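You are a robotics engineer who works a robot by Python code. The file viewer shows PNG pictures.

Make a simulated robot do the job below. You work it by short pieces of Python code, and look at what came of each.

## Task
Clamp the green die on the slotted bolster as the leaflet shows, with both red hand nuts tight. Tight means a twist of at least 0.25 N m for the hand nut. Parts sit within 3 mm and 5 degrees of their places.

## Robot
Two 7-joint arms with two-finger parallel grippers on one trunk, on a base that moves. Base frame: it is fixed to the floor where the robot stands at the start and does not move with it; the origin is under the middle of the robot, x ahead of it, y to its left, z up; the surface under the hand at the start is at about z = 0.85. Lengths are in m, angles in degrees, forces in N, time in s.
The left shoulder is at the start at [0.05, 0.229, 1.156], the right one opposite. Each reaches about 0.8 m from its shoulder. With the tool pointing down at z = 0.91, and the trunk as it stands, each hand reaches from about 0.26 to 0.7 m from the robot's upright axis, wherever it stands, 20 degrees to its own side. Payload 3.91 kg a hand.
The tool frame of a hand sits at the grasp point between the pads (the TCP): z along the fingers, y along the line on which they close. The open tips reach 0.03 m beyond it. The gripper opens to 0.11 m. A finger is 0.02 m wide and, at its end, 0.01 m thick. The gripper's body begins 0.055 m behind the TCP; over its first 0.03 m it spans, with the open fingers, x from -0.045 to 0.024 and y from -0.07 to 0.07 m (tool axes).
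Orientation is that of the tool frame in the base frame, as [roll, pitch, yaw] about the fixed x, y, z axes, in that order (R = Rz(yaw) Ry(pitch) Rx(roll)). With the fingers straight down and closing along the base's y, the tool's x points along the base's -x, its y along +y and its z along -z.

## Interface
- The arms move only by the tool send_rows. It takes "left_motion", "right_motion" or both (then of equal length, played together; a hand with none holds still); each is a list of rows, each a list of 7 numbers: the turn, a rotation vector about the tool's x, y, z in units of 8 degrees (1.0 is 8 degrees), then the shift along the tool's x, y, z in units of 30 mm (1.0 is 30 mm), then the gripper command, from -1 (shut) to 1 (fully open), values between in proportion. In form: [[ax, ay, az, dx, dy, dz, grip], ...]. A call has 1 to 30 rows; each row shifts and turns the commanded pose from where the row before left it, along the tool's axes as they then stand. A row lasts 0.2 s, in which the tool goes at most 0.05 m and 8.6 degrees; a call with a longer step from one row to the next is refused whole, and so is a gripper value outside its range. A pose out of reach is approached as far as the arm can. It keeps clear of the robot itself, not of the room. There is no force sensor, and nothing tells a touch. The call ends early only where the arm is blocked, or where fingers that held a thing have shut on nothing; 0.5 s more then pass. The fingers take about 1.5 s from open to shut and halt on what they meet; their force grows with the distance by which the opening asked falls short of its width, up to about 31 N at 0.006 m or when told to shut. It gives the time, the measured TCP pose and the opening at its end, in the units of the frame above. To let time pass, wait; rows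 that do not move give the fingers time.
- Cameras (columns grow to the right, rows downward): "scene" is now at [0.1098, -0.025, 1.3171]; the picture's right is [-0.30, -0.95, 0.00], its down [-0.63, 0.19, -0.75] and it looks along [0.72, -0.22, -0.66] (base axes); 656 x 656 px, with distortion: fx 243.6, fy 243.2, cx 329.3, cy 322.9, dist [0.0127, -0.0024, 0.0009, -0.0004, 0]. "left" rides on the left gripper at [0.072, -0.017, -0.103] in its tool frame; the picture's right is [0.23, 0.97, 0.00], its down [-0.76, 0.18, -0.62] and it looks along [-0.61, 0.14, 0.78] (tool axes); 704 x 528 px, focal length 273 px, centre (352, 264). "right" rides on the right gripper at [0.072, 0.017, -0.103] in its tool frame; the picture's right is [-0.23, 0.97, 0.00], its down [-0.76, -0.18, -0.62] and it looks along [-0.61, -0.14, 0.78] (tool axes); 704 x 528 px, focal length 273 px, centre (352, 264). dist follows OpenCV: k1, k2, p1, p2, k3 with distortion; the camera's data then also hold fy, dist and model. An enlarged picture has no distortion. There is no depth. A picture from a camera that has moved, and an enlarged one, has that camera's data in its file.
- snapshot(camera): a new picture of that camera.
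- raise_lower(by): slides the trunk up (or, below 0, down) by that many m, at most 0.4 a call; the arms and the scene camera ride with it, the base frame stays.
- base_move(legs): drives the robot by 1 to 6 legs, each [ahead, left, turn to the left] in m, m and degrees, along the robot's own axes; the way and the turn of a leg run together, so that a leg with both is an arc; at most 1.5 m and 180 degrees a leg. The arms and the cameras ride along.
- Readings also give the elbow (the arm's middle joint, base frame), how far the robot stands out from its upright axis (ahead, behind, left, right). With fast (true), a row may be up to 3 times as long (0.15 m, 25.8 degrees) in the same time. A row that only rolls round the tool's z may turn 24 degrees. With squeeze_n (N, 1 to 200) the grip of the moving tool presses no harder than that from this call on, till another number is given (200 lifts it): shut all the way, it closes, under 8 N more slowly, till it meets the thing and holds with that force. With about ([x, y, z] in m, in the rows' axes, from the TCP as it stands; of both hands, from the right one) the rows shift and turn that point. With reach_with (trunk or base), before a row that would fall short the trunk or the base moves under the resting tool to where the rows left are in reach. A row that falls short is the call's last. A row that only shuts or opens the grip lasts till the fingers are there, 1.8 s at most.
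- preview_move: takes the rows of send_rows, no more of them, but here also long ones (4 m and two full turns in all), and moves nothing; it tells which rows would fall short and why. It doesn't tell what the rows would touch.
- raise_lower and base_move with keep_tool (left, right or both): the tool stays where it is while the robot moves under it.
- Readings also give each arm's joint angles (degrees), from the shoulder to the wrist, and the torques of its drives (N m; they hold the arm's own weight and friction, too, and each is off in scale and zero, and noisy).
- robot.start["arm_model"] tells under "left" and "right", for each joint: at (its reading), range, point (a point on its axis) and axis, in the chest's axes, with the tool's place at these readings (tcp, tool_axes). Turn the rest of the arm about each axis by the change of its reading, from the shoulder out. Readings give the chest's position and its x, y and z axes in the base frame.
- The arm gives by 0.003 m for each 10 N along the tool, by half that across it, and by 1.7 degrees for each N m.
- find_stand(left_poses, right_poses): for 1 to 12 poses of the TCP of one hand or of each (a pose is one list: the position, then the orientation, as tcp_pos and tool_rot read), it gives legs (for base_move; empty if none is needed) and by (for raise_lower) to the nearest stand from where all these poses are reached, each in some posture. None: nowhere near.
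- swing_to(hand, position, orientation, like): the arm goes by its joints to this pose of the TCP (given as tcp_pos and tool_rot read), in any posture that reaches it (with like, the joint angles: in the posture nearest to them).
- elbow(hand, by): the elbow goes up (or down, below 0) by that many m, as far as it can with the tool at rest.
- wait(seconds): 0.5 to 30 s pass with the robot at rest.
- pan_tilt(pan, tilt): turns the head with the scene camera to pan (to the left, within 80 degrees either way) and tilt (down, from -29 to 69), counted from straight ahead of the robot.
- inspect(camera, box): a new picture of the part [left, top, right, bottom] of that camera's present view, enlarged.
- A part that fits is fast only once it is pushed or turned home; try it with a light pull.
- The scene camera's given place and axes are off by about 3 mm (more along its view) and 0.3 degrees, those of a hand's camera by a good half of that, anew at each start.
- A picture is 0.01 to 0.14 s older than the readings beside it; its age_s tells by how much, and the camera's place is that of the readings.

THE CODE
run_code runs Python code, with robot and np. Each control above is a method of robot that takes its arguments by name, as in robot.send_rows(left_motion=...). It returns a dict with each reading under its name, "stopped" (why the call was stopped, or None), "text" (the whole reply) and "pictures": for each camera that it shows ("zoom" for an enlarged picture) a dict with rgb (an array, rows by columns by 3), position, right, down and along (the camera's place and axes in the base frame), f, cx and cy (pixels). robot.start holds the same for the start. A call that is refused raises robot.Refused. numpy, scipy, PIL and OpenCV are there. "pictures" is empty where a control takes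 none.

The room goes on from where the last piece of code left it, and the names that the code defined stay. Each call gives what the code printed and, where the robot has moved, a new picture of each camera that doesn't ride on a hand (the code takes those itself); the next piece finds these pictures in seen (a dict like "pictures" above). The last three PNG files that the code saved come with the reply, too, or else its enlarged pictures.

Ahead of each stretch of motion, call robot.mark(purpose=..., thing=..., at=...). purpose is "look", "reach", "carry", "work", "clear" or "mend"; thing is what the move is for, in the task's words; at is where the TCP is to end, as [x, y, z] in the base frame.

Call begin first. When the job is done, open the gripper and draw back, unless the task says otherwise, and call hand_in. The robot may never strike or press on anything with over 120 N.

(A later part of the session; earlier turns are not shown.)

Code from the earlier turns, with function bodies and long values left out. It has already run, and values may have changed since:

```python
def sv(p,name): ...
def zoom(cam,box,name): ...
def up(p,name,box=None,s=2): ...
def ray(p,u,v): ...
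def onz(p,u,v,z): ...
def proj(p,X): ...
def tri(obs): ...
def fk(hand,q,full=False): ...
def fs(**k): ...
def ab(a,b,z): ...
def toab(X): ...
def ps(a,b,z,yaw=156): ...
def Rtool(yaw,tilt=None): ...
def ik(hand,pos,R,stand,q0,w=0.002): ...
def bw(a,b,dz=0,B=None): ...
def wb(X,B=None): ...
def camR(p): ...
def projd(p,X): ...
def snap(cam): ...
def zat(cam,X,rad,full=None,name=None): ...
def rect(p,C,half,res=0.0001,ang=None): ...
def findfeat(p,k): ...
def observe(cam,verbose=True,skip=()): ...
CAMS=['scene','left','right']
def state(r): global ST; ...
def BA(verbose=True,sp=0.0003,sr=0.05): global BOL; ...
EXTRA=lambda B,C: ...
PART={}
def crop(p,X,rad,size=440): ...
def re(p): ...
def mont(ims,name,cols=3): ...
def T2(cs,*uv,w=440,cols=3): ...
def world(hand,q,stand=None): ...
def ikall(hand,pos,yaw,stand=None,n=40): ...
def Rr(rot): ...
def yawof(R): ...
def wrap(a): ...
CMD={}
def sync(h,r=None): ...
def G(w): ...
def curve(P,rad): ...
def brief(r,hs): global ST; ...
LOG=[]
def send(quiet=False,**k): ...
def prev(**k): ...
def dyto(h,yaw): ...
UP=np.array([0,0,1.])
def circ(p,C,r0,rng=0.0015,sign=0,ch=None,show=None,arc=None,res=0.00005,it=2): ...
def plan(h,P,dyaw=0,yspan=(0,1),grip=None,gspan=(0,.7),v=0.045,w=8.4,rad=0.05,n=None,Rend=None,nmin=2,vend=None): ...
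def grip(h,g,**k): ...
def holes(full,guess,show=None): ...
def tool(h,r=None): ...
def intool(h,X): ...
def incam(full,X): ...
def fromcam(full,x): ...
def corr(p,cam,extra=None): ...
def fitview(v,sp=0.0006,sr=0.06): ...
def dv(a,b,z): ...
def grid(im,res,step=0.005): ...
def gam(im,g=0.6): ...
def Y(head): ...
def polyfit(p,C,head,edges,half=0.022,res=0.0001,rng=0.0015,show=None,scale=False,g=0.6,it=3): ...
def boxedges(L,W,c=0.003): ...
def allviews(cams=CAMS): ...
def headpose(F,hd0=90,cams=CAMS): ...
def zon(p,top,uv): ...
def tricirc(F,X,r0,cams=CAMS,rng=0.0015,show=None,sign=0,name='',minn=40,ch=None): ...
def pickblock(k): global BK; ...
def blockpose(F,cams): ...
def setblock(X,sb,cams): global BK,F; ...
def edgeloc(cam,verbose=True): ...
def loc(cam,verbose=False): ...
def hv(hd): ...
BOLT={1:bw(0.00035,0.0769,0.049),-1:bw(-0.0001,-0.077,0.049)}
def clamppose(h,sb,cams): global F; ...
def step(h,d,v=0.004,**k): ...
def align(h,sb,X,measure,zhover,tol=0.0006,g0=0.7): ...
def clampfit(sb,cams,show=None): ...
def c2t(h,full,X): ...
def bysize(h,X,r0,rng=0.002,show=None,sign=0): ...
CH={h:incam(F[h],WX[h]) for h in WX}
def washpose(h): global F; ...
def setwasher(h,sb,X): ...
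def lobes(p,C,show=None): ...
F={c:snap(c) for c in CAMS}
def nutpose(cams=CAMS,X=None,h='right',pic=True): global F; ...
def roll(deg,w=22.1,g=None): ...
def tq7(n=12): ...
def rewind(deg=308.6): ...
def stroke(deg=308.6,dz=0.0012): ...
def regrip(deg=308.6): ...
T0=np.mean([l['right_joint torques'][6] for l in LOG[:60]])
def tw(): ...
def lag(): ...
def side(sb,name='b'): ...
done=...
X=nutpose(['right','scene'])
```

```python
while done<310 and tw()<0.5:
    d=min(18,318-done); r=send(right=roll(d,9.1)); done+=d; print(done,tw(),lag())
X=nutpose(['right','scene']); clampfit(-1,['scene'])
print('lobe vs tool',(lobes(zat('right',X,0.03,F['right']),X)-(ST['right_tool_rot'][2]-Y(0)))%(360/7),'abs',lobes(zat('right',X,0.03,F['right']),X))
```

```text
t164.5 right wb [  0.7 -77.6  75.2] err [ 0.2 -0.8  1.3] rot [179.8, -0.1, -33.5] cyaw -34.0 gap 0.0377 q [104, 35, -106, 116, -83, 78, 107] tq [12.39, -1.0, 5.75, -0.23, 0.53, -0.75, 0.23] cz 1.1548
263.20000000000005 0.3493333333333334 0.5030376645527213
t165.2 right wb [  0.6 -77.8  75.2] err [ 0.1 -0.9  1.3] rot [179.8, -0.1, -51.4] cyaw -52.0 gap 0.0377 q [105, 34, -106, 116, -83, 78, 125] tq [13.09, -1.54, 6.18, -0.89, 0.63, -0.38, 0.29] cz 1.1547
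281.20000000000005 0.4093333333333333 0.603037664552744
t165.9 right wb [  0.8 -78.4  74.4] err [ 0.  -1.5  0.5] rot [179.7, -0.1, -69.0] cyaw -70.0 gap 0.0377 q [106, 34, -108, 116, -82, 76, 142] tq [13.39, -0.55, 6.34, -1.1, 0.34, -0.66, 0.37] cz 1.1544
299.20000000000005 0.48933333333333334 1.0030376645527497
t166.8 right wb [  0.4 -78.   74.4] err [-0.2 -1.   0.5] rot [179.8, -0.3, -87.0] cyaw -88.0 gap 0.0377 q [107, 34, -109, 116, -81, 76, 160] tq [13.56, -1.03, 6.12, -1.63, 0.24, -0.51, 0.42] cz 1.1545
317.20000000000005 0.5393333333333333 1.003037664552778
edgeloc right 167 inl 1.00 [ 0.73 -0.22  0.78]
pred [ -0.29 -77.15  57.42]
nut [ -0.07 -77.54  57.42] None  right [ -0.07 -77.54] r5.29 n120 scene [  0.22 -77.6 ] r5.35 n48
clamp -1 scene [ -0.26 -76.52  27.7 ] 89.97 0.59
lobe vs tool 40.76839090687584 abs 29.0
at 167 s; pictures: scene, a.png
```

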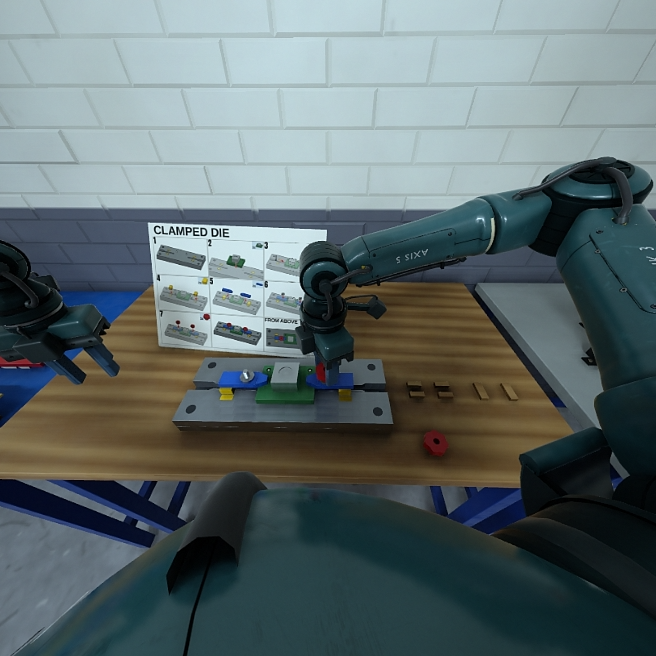

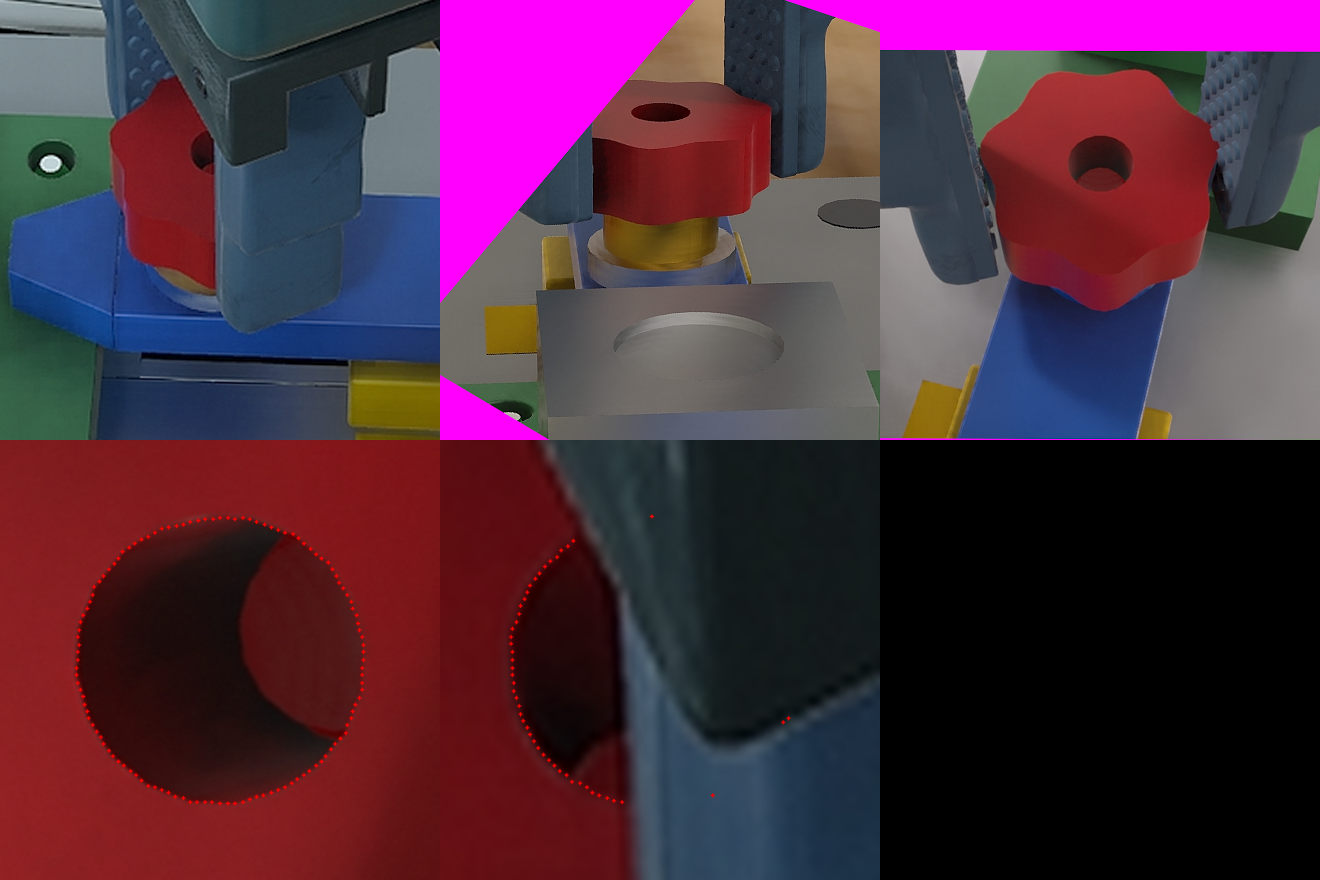

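```python
p0=CMD['right']['p']; t=p0+dv(0,-0.03,0.042)
robot.mark(purpose='clear',thing='red hand nut',at=t.tolist())
r=grip('right',G(0.052))
r=send(right=plan('right',[p0+UP*0.03,t],rad=0.008,dyaw=16,yspan=(0.45,1)))
Xn=bw(-0.0975,-0.2735,-0.015); g=Xn+UP*0.0185
robot.mark(purpose='reach',thing='red hand nut',at=g.tolist())
r=robot.base_move(legs=[[-0.095,0.031,0]]); state(r); sync('left'); sync('right')
F=allviews(); X=tricirc(F,Xn,0.0053,cams=['scene'],sign=1,name='nutNear'); print(lobes(zat('scene',X,0.03,F['scene']),X))
rr=plan('right',[g+UP*0.09,g+UP*0.018],dyaw=dyto('right',Y(84.6)),yspan=(0,0.85),rad=0.05,vend=0.0005); prev(right=rr)
r=send(right=rr)
F=allviews(); X=tricirc(F,Xn,0.0053,cams=['right'],sign=1,name='nut'); print(c2t('right',F['right'],X),lobes(zat('right',X,0.03,F['right']),X))
BOLT[1]=tricirc(F,bw(*wb(BOLT[1])[:2],0.049),0.004,cams=['scene'],name='boltL')
Xr=tricirc(F,bw(0,-0.0773,0.0575),0.0053,cams=['scene'],sign=1,name='nutR'); print(lobes(zat('scene',Xr,0.03,F['scene']),Xr))
STD=(*ST['chest position'][:2],np.degrees(np.arctan2(ST['chest axes'][0][1],ST['chest axes'][0][0])),1.155)
print(ik('right',BOLT[1]+UP*0.03,Rtool(Y(236)),STD,np.array([95,5,-97,65,-82,85,-150.])))
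```

```text
t167.3 right wb [  0.4 -77.8  75.3] err [-0.1 -0.8  1.4] rot [179.9, -0.1, -87.6] cyaw -88.0 gap 0.0517 q [107, 34, -109, 116, -81, 76, 161] tq [13.46, -0.94, 5.62, -1.11, 0.19, 0.05, -0.08] cz 1.1545
t168.8 right wb [   0.2 -107.1  116.3] err [ 0.  -0.2  0.4] rot [-179.6, 0.1, -71.9] cyaw -72.0 gap 0.0517 q [110, 41, -104, 120, -77, 82, 142] tq [12.27, -1.49, 5.51, -1.69, 0.16, 0.01, -0.09] cz 1.1545
t 170.2 stopped None
left [0.5871, 0.1698, 0.9897] [-179.9, -0.1, -3.9] gap 0.0399 q [106.7, 53.1, -108.0, 96.7, -80.6, 84.4, 43.0] tq [9.71, -0.68, 6.67, -0.88, -0.22, -0.41, 0.04] elb [0.3699, 0.3778, 1.2087]
right [0.4427, -0.2342, 1.0067] [-179.6, 0.1, -71.9] gap 0.0517 q [110.3, 40.8, -104.6, 119.4, -77.2, 81.6, 142.2] tq [11.98, -0.69, 5.63, -1.22, 0.11, -0.04, -0.08] elb [0.3234, -0.5128, 1.2341]
chest [0.0801, -0.0668, 1.1531] [0.0834, -0.0647, -5.6]
edgeloc left 107 inl 0.93 [ 0.51  0.52 -0.12]
nutNear [ -97.43 -273.21  -15.  ] None  scene [ -97.43 -273.21] r5.31 n120
46.0
every row is in reach
t174.5 right wb [ -96.4 -274.3   21.8] err [ 0.7 -1.2  0.3] rot [-179.8, 0.3, 60.5] cyaw 60.8 gap 0.0517 q [98, 76, -111, 131, -97, 79, -10] tq [7.94, -0.92, 5.12, 0.91, 0.07, -0.1, -0.07] cz 1.153
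edgeloc left 108 inl 0.95 [ 0.61  0.53 -0.14]
edgeloc right too few 0
nut [ -98.17 -272.93  -15.  ] None  right [ -98.17 -272.93] r5.30 n120
[ 0.     -0.0002  0.0386] 46.0
boltL [ 0.24 76.18 49.  ] None  scene [ 0.24 76.18] r3.99 n99
nutR [  0.24 -77.59  57.5 ] None  scene [  0.24 -77.59] r5.29 n118
28.5
(array([  94.7923,    5.1314,  -97.4856,   64.834 ,  -82.6463,   85.6749, -158.4676]), np.float64(2.3917801304589907e-08), np.float64(4.359267810601785e-05))
at 174 s; pictures: scene, 2044_zoom.png, 2045_zoom.png, 2046_zoom.png
```

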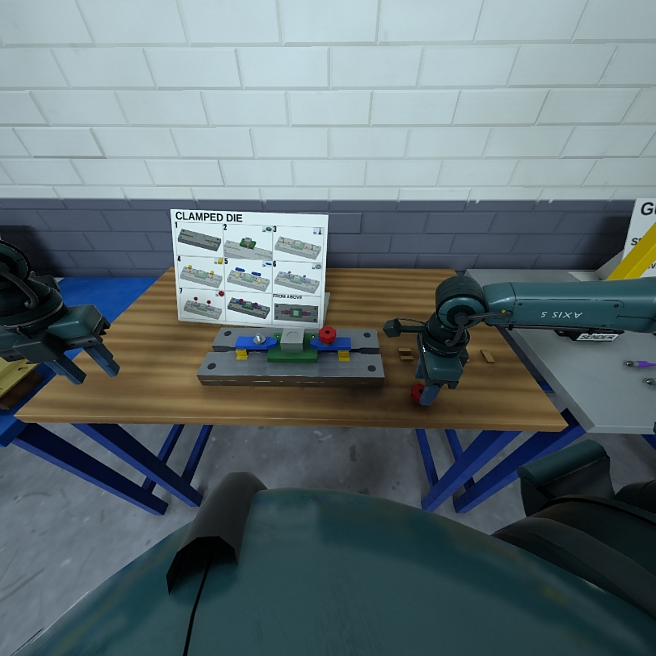

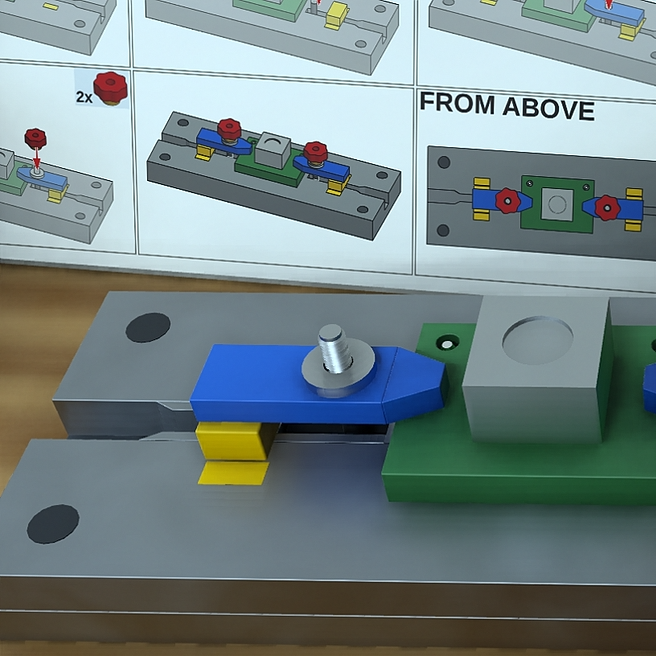

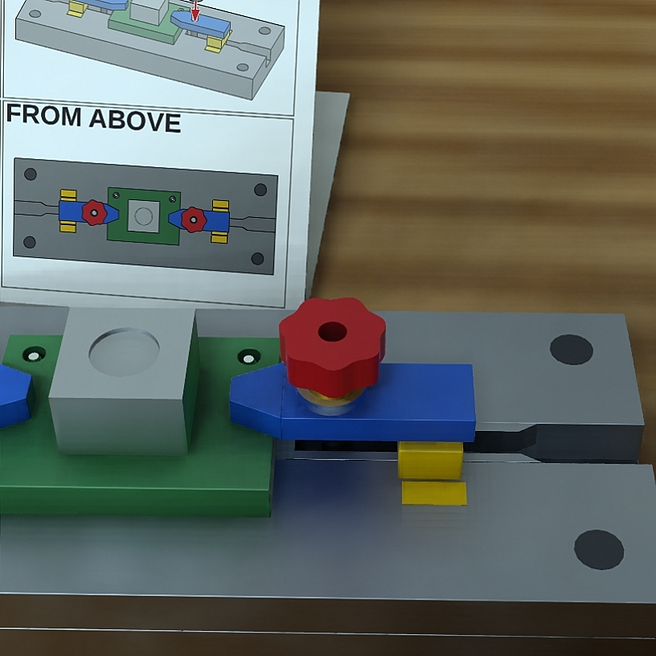

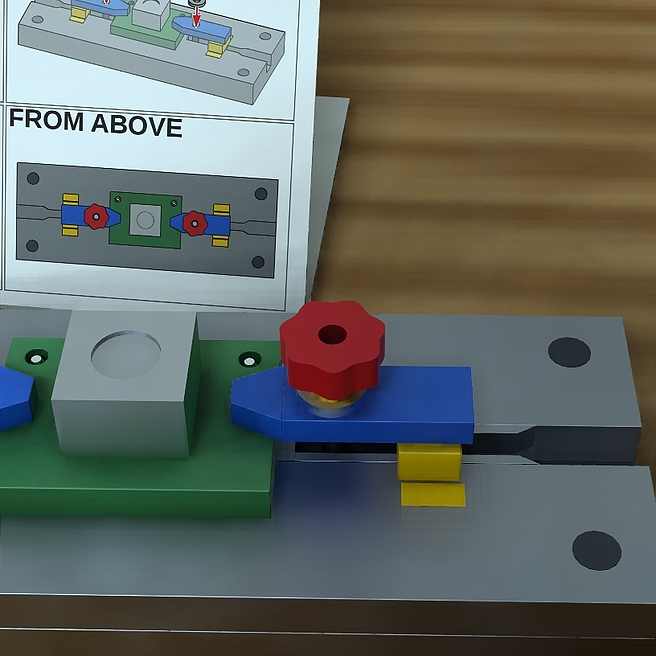

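```python
step('right',CMD['right']['R']@[0,0,0.0197],v=0.008)
r=grip('right',-1); assert 0.035<r['right_finger_gap']<0.041
F={c:snap(c) for c in CAMS}; X=bysize('right',Xn,0.00530,rng=0.002,sign=1); NT=c2t('right',F['right'],X); CH['right']=incam(F['right'],X)
Rn_=Rtool(Y(235)); t=BOLT[1]+UP*(0.004+0.025)-Rn_@NT; p0=CMD['right']['p']
rr=plan('right',[p0+UP*0.115,t+UP*0.03,t],dyaw=235-84.6,yspan=(0.12,0.93),rad=[0.05,0.015],vend=0.0005)
prev(right=rr)
robot.mark(purpose='carry',thing='red hand nut',at=(t-UP*0.015).tolist())
r=send(right=rr)
def nutpose(cams=('right','scene'),X=None,h='right',pic=True):
    global F
    F=allviews(['scene','right']); X=fromcam(F[h],CH[h]) if X is None else X; print('pred',(wb(X)*1000).round(2)); sh=[]
    X=tricirc(F,X,0.0053,cams=cams,sign=1,name='nut',show=sh,rng=0.002,minn=65)
    if pic: mont([gam(crop(zat(c,X-UP*.02,0.04,F[c]),X-UP*.02,0.04)['rgb'],.8) for c in ['scene','right']]+sh,'a',4)
    return X
X=nutpose()
```

```text
t175.6 right wb [ -97.3 -274.2    2.4] err [-0.1 -0.7  0.6] rot [-179.8, 0.3, 60.5] cyaw 60.8 gap 0.0517 q [96, 75, -112, 130, -100, 77, -10] tq [7.75, -0.68, 5.16, 0.8, 0.12, -0.16, -0.15] cz 1.153
t176.1 right wb [ -97.2 -274.4    2.4] err [-0.  -0.9  0.6] rot [-179.9, 0.2, 60.8] cyaw 60.8 gap 0.038 q [95, 75, -112, 130, -100, 77, -10] tq [7.59, -0.66, 5.38, 1.01, 0.14, -0.05, -0.17] cz 1.153
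right on plane [ -96.69 -273.49  -15.  ] r 5.31 n119 by size [ -96.62 -273.29  -14.65] in tool [ 0.79  0.04 18.37]
every row is in reach
t181.2 right wb [ 1.3 75.9 94.8] err [ 0.2 -1.1 -1.5] rot [-179.8, -0.1, -148.9] cyaw -148.8 gap 0.038 q [96, 5, -95, 65, -83, 88, -157] tq [17.34, 0.08, 5.77, -0.95, 0.18, -0.02, -0.12] cz 1.153
edgeloc right 164 inl 0.97 [ 0.33  0.57 -1.1 ]
pred [ 0.45 75.96 78.43]
nut [ 0.31 75.78 78.75] [0.0, 0.0]  right [ 0.32 75.83] r5.27 n120 scene [ 0.31 75.73] r5.28 n119
at 181 s; pictures: scene, a.png
```

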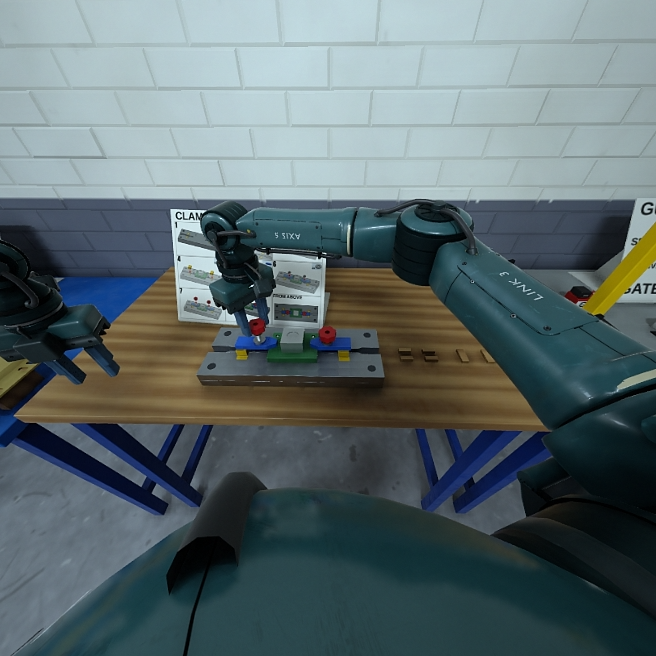

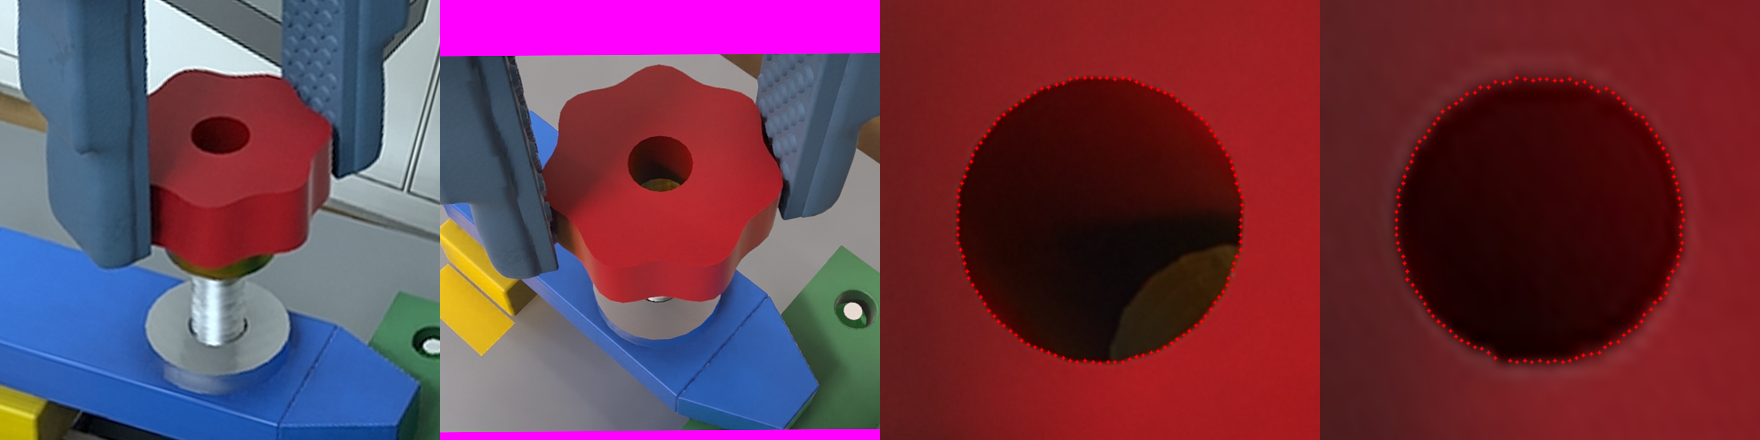

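```python
CH['right']=incam(F['right'],X); BOLT[1]=bw(0.00035,0.07625,0.049)
e=wb(X)-wb(BOLT[1]); p0=CMD['right']['p']; d=dv(-e[0]*.7,-e[1]*.7,0)
r=send(right=plan('right',[p0+d-UP*0.002,p0+d+UP*(0.0705-wb(X)[2])],v=0.003,rad=0.0005))
X=nutpose(); e=wb(X)-wb(BOLT[1]); assert wb(X)[2]<0.072 and np.linalg.norm(e[:2])<0.0012
step('right',dv(-e[0]*.5,-e[1]*.5,0.0605-wb(X)[2]),v=0.004)
X=nutpose(); assert wb(X)[2]<0.064
robot.mark(purpose='work',thing='red hand nut',at=(BOLT[1]+UP*0.027).tolist())
z0=wb(X)[2]
r=send(right=[[0,0,1.0,0.0005/0.03,0,0.0004/0.03,-1]]+roll(300.6,23.2))
X=nutpose(); clampfit(1,['scene']); print('sank',z0-wb(X)[2],tw(),wb(CMD['right']['p']))
```

```text
t182.3 right wb [ 0.9 77.4 87.9] err [ 0.2  0.2 -0.2] rot [-179.9, -0.2, -149.0] cyaw -148.8 gap 0.038 q [95, 5, -96, 65, -83, 88, -157] tq [17.81, 0.73, 5.67, -0.4, 0.14, -0.03, -0.07] cz 1.153
edgeloc right 165 inl 0.99 [ 0.63 -0.21 -0.65]
pred [ 0.21 76.65 69.87]
nut [ 0.3  76.76 69.67] [0.0, 0.0]  right [ 0.3  76.77] r5.28 n120 scene [ 0.29 76.75] r5.28 n117
t183.0 right wb [ 0.6 78.2 80.5] err [0.4 1.3 1.6] rot [-179.9, -0.1, -149.0] cyaw -148.8 gap 0.038 q [94, 5, -96, 65, -84, 87, -157] tq [13.72, 0.06, 4.19, -0.59, 0.08, -0.37, -0.17] cz 1.1533
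edgeloc right 149 inl 0.97 [ 0.12 -0.51  0.75]
pred [ 0.15 76.3  63.65]
nut [ 0.21 76.4  63.52] [0.0, 0.0]  right [ 0.21 76.4 ] r5.28 n120 scene [ 0.21 76.4 ] r5.30 n116
t186.2 right wb [ 0.3 77.8 79.9] err [0.3 1.3 1.4] rot [179.7, 0.2, -97.2] cyaw -97.4 gap 0.038 q [104, 3, -112, 65, -68, 77, 148] tq [15.78, 0.79, 3.7, -2.46, -0.05, 0.12, -0.04] cz 1.1532
edgeloc right 44 inl 0.91 [0.72 0.65 0.43]
pred [ 0.55 75.81 62.71]
nut [ 0.52 75.81 62.71] None  right [ 0.52 75.81] r5.28 n120 scene [ 0.24 75.48] r5.75 n29
clamp 1 scene [-0.59 75.61 27.7 ] -89.92 0.58
sank 0.0008081102635105752 0.07933333333333334 [0.0005 0.0765 0.0785]
at 186 s; pictures: scene, a.png
```

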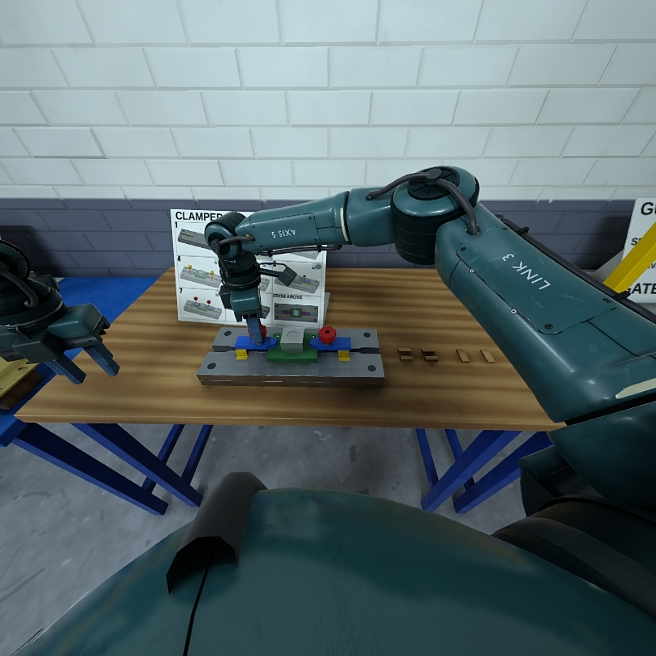

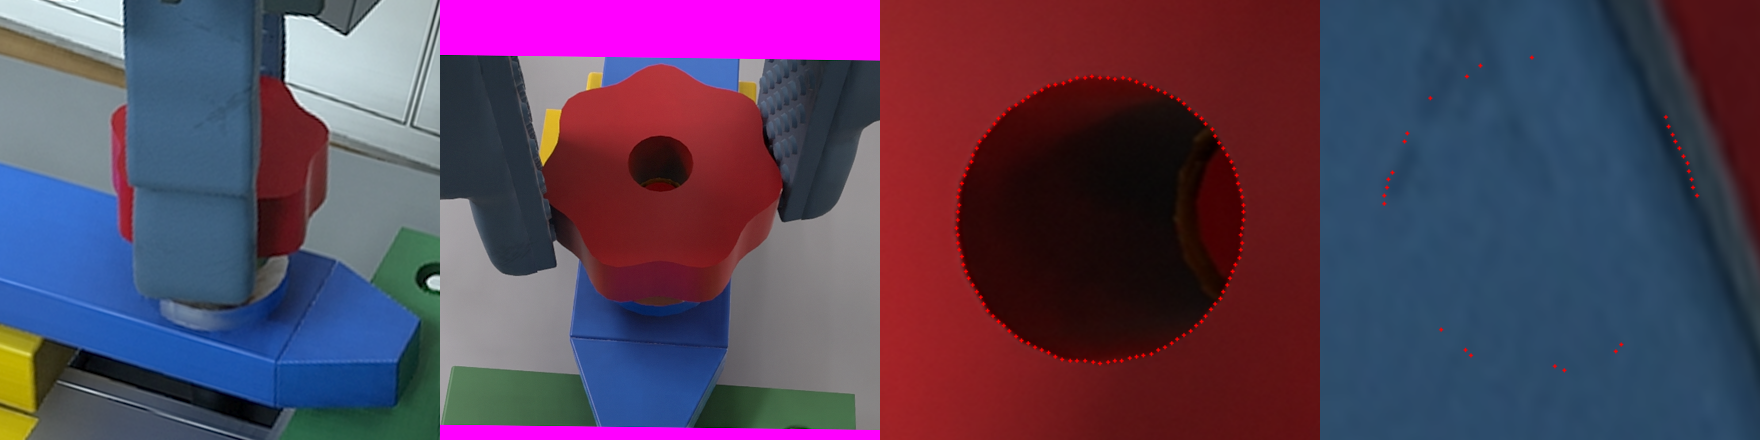

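```python
def regrip2(zguess,deg=308.6):
    global F
    rewind(deg); X=nutpose(X=bw(0.0003,0.0763,zguess)); CH['right']=incam(F['right'],X); print('in tool',c2t('right',F['right'],X)*1000); return wb(X)[2]
z=0.0625
for i in range(4):
    z=regrip2(z); togo=(z-0.05825)/0.0015*360+200; print('deg to first load',togo)
    if togo<380: break
    r=stroke(308.6,0.0012); z-=0.00129; print('twist',tw())
    if tw()>0.17: break
clampfit(1,['scene'])
```

```text
t190.5 right wb [ 1.4 76.8 76.2] err [ 0.9 -0.1 -2.3] rot [179.9, -0.2, -148.6] cyaw -148.8 gap 0.0365 q [94, 5, -96, 65, -85, 87, -158] tq [17.16, 0.09, 5.6, -0.5, 0.12, 0.0, -0.1] cz 1.1541
edgeloc right 142 inl 0.99 [ 0.2   0.68 -0.57]
pred [ 0.3 76.3 62.5]
nut [ 0.84 76.27 62.13] [0.0, 0.0]  right [ 0.84 76.32] r5.29 n120 scene [ 0.83 76.23] r5.26 n118
in tool [ 0.203  -0.4941 16.3548]
deg to first load 1131.4296688612926
t193.8 right wb [ 0.1 77.4 75. ] err [ 0.   1.  -2.3] rot [179.8, -0.2, -97.3] cyaw -97.4 gap 0.0365 q [103, 3, -113, 65, -68, 77, 149] tq [16.94, 0.74, 5.01, -2.06, 0.05, 0.02, -0.16] cz 1.1526
twist -0.040666666666666657
t198.0 right wb [ 0.3 77.1 74.5] err [ 0.   0.6 -2.8] rot [-179.8, -0.3, -148.6] cyaw -148.8 gap 0.0378 q [94, 5, -96, 65, -84, 87, -158] tq [17.18, -0.08, 5.67, -0.78, 0.18, -0.06, -0.12] cz 1.1531
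edgeloc right 146 inl 0.92 [ 1.38  0.9  -0.61]
pred [ 0.3  76.3  60.84]
nut [ 0.12 75.98 61.01] [0.0, 0.0]  right [ 0.12 75.99] r5.30 n120 scene [ 0.11 75.96] r5.28 n119
in tool [ 0.798  -0.3334 15.8137]
deg to first load 861.2525690877962
t201.2 right wb [ 2.4 76.7 74.8] err [ 1.8 -0.6 -1.3] rot [179.5, 0.0, -97.3] cyaw -97.4 gap 0.0378 q [102, 3, -111, 64, -69, 78, 148] tq [17.11, 1.63, 5.24, -2.54, -0.24, -0.1, -0.07] cz 1.1518
twist 0.04933333333333334
t205.4 right wb [ 2.4 76.4 75.1] err [ 1.7 -0.9 -1. ] rot [-180.0, -0.3, -148.4] cyaw -148.8 gap 0.0363 q [93, 5, -96, 65, -84, 87, -158] tq [17.25, -0.01, 5.54, -0.48, 0.13, 0.02, -0.11] cz 1.1558
edgeloc right 139 inl 0.96 [0.09 0.54 0.62]
pred [ 0.3  76.3  59.72]
nut [ 0.59 76.19 59.44] [0.0001, 0.0001]  right [ 0.6  76.28] r5.31 n120 scene [ 0.57 76.1 ] r5.30 n118
in tool [ 0.7381 -0.1142 16.4497]
deg to first load 484.46118110232067
t208.8 right wb [ 1.1 77.3 74.2] err [ 0.8  0.5 -0.7] rot [179.7, -0.1, -97.2] cyaw -97.4 gap 0.0363 q [102, 3, -110, 64, -70, 78, 149] tq [17.02, 1.08, 5.17, -2.95, -0.18, -0.05, -0.14] cz 1.1535
twist -0.020666666666666667
t212.8 right wb [ 1.1 77.1 74.3] err [ 0.8  0.3 -0.6] rot [-179.9, -0.2, -148.5] cyaw -148.8 gap 0.0377 q [93, 5, -95, 65, -85, 87, -158] tq [16.98, -0.08, 5.66, -0.62, 0.18, 0.05, -0.17] cz 1.1524
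edgeloc right 143 inl 0.98 [ 0.25  0.8  -0.5 ]
pred [ 0.3  76.3  58.15]
nut [ 0.49 76.37 58.21] [0.0001, 0.0001]  right [ 0.5  76.47] r5.30 n120 scene [ 0.46 76.27] r5.28 n120
in tool [ 0.6872 -0.2294 16.6109]
deg to first load 189.60277464498392
clamp 1 scene [-0.43 75.87 27.7 ] -89.85 0.55
at 213 s; pictures: scene, a.png
```

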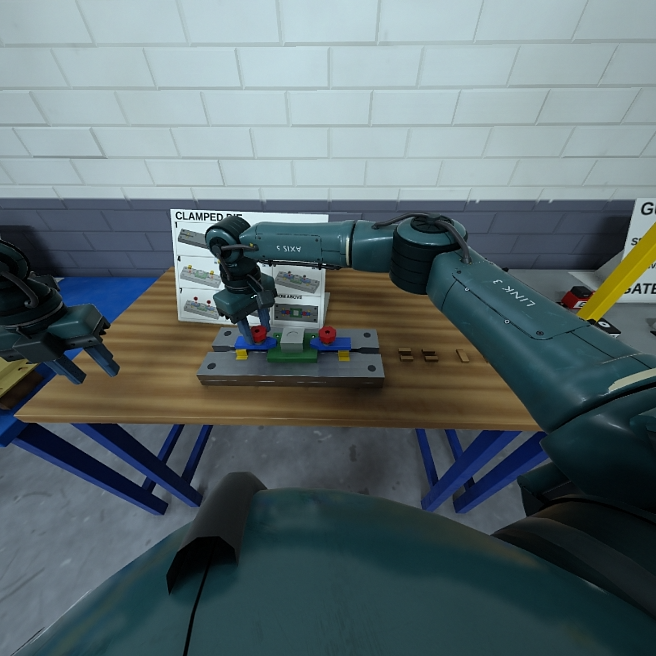

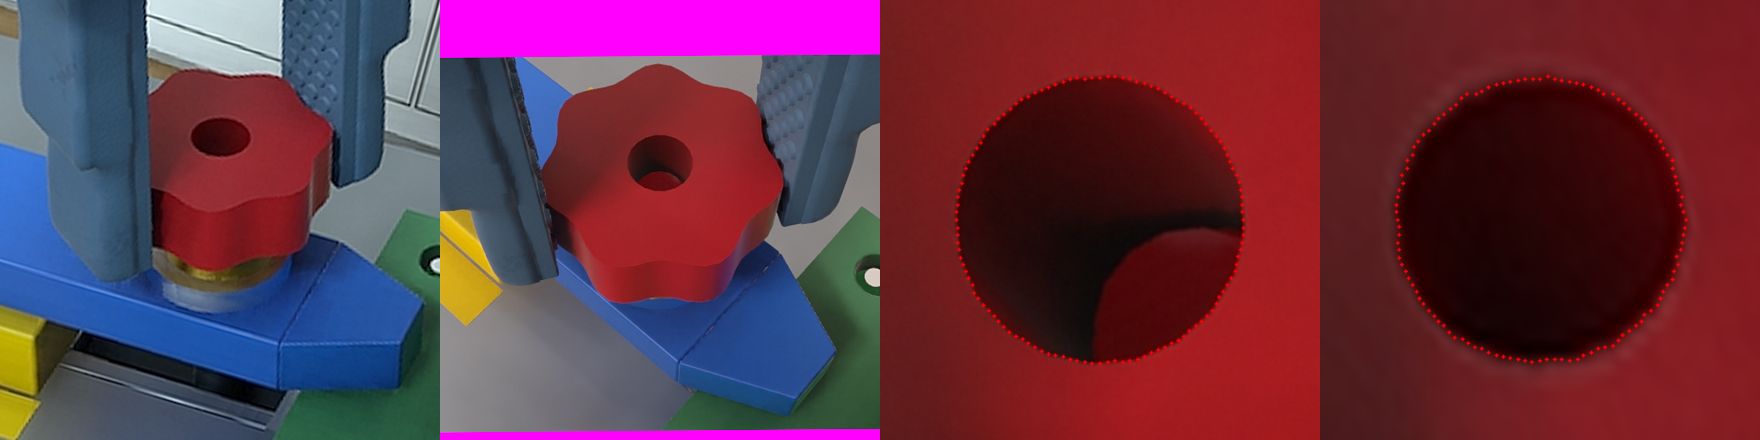

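```python
r=stroke(192,0.0004); done=192; print(done,tw(),lag())
while done<318 and tw()<0.48:
    d=float(np.clip((0.53-tw())/0.0042,14,66)); d=min(d,322-done); r=send(right=roll(d,17)); done+=d; print(done,tw(),lag())
X=nutpose(); clampfit(1,['scene']); ph=lobes(zat('right',X,0.03,F['right']),X)
print('lobe vs tool',(ph-(ST['right_tool_rot'][2]-Y(0)))%(360/7),(46-84.6)%(360/7),'abs',ph)
```

```text
t215.0 right wb [-1.1 76.2 72. ] err [-1.6  0.4 -2.5] rot [-179.8, 0.0, 19.4] cyaw 19.2 gap 0.0377 q [97, 5, -102, 65, -78, 82, 34] tq [17.82, -0.5, 6.0, -1.23, 0.13, -0.82, -0.01] cz 1.1546
192 0.10933333333333335 0.20303766455276673
t216.2 right wb [-1.4 77.7 72.1] err [-1.3  1.9 -2.4] rot [-179.8, 0.3, -46.4] cyaw -46.8 gap 0.0377 q [100, 4, -107, 65, -74, 79, 99] tq [18.02, 0.53, 5.18, -3.04, -0.12, -0.26, 0.21] cz 1.1541
258.0 0.32933333333333337 0.4030376645527838
t217.2 right wb [ 0.4 77.9 72.8] err [ 0.4  1.3 -1.7] rot [179.9, 0.0, -93.4] cyaw -94.6 gap 0.0378 q [102, 3, -110, 65, -71, 78, 145] tq [18.61, 1.97, 5.02, -3.87, -0.04, 0.27, 0.42] cz 1.1531
305.77777777777777 0.5393333333333333 1.1808154423305268
edgeloc right 55 inl 0.82 [ 0.27 -0.28  1.31]
pred [ 0.5  76.35 58.19]
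nut [ 0.18 76.79 58.19] None  right [ 0.18 76.79] r5.30 n113 scene [-1.77 78.06] r5.79 n33
clamp 1 scene [-0.41 76.2  27.7 ] -89.77 0.56
lobe vs tool 14.239819478304412 12.828571428571436 abs 47.5
at 217 s; pictures: scene, a.png
```

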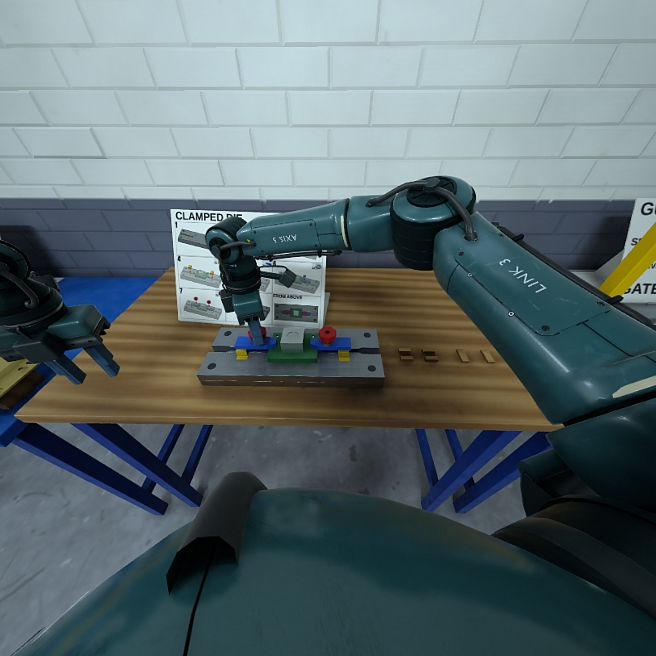

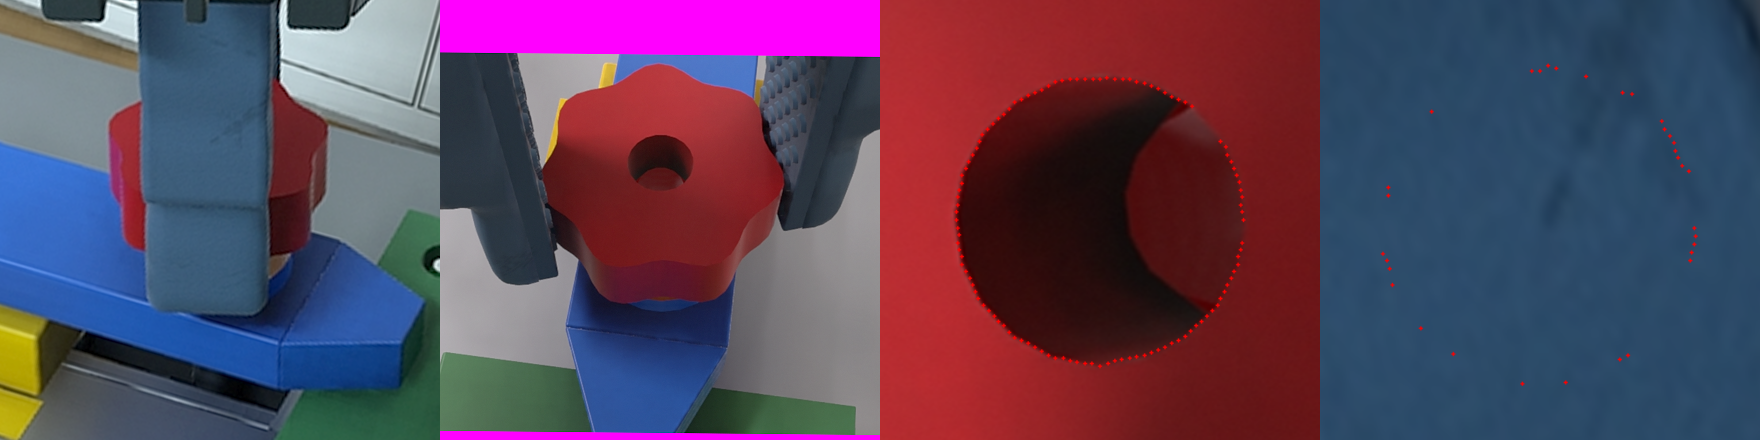

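```python
t=bw(-0.05,-0.10,0.2)
robot.mark(purpose='clear',thing='red hand nut',at=t.tolist())
r=grip('right',G(0.052))
r=send(right=plan('right',[CMD['right']['p']+UP*0.07,t],rad=0.035,grip=G(0.08),gspan=(0.3,1)))
F=allviews(['scene','right']); sh=[]
for sb in (1,-1):
    X=tricirc(F,bw(0,sb*0.0768,0.0575),0.0053,cams=['scene','right'],sign=1,name='nut%d'%sb,rng=0.002,minn=65); print(' lobes',lobes(zat('scene',X,0.03,F['scene']),X))
    clampfit(sb,['scene'],sh)
    tricirc(F,bw(.029,sb*.043,.016),0.0046,cams=['scene'],sign=1,name='die hole')
zat('scene',bw(0,0,0.02),0.16,F['scene'],name='a'); sv(F['right'],'b.png')
mont([grid(rect(zat('scene',bw(0,sb*.1,0),0.06,F['scene']),bw(0,sb*.116,0),(0.06,0.04),0.00015)[0],0.00015,0.004) for sb in (1,-1)],'c',2)
S=F['scene']; print('leaflet corner now',projd(S,PART['leafTR'])[0])
```

```text
t217.9 right wb [ 0.5 75.8 74.2] err [-0.3 -0.6 -0.3] rot [179.9, -0.1, -94.5] cyaw -94.6 gap 0.0519 q [102, 3, -110, 65, -70, 78, 146] tq [16.87, 0.25, 5.21, -2.34, 0.19, 0.07, -0.08] cz 1.1532
t220.1 right wb [-49.8 -98.7 199.9] err [ 0.7  1.1 -0.1] rot [-180.0, -0.2, -94.4] cyaw -94.6 gap 0.0794 q [121, 37, -106, 104, -66, 88, 152] tq [12.8, -1.52, 5.76, -2.6, 0.25, 0.08, -0.15] cz 1.1532
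nut1 [ 0.   77.21 57.64] [0.0001, 0.0001]  scene [-0.07 77.15] r5.30 n119 right [ 0.03 77.28] r5.24 n120
 lobes 47.5
clamp 1 scene [-0.47 76.12 27.7 ] -89.75 0.55
die hole [28.84 42.44 16.  ] None  scene [28.84 42.44] r4.62 n93
nut-1 [ -0.05 -77.65  57.72] [0.0, 0.0]  scene [ -0.02 -77.64] r5.28 n116 right [ -0.05 -77.66] r5.27 n89
 lobes 28.5
clamp -1 scene [ -0.51 -76.69  27.7 ] 89.84 0.66
die hole [ 28.9  -43.37  16.  ] None  scene [ 28.9  -43.37] r4.64 n104
leaflet corner now [[327.2929 214.5398]]
at 220 s; pictures: scene, a.png, b.png, c.png
```

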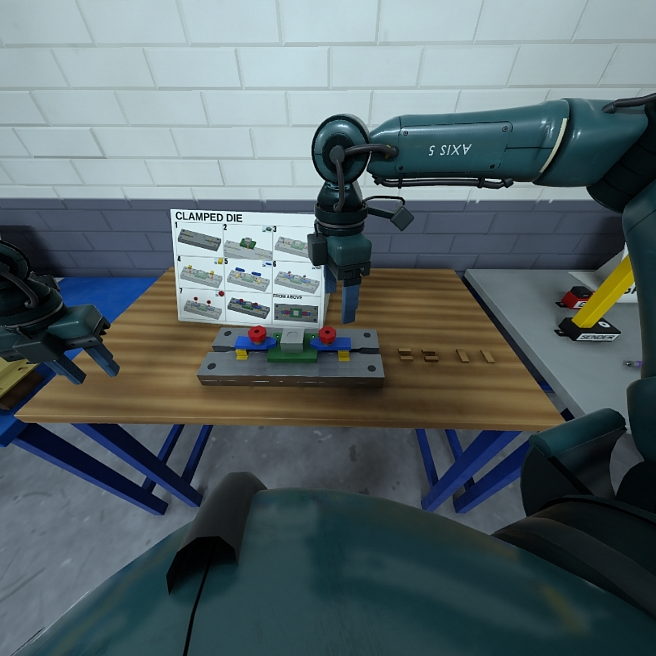

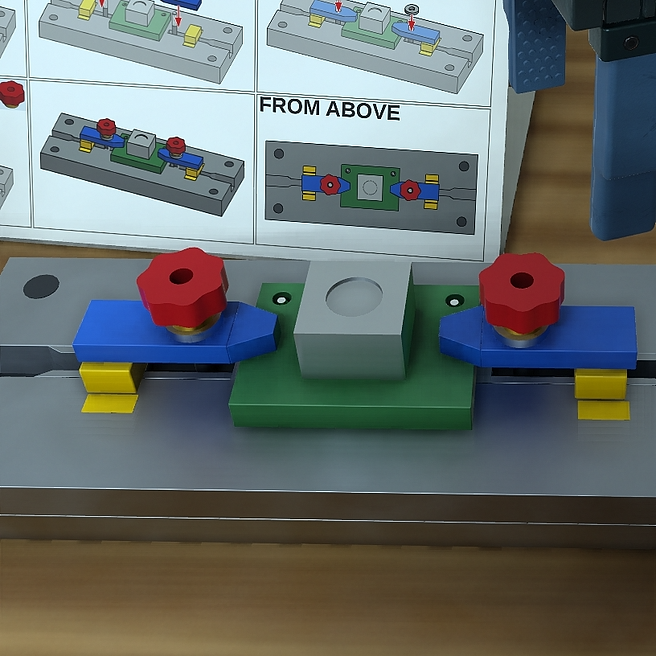

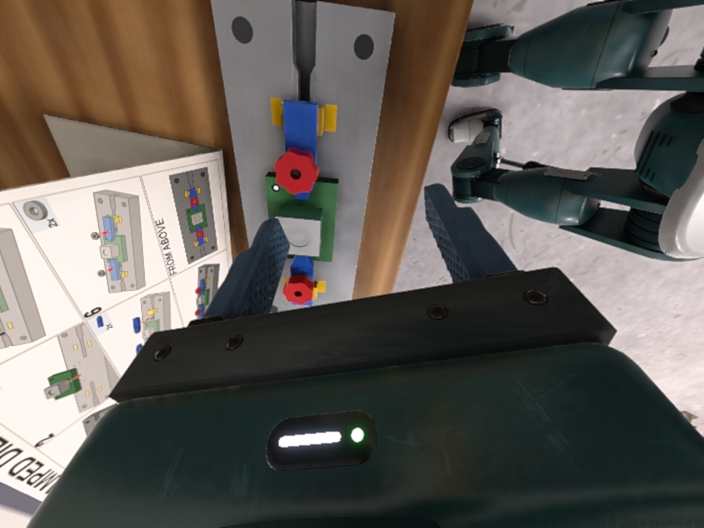

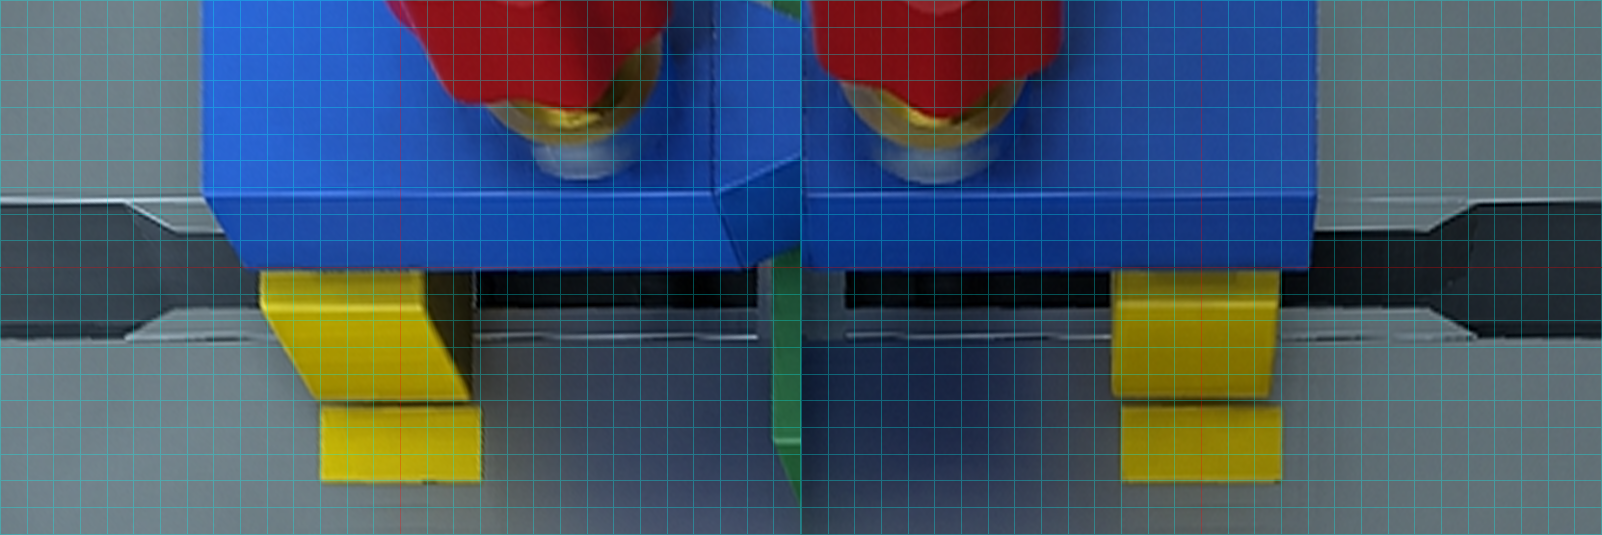

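Request:
hand_in()

```text
Handed in.
```

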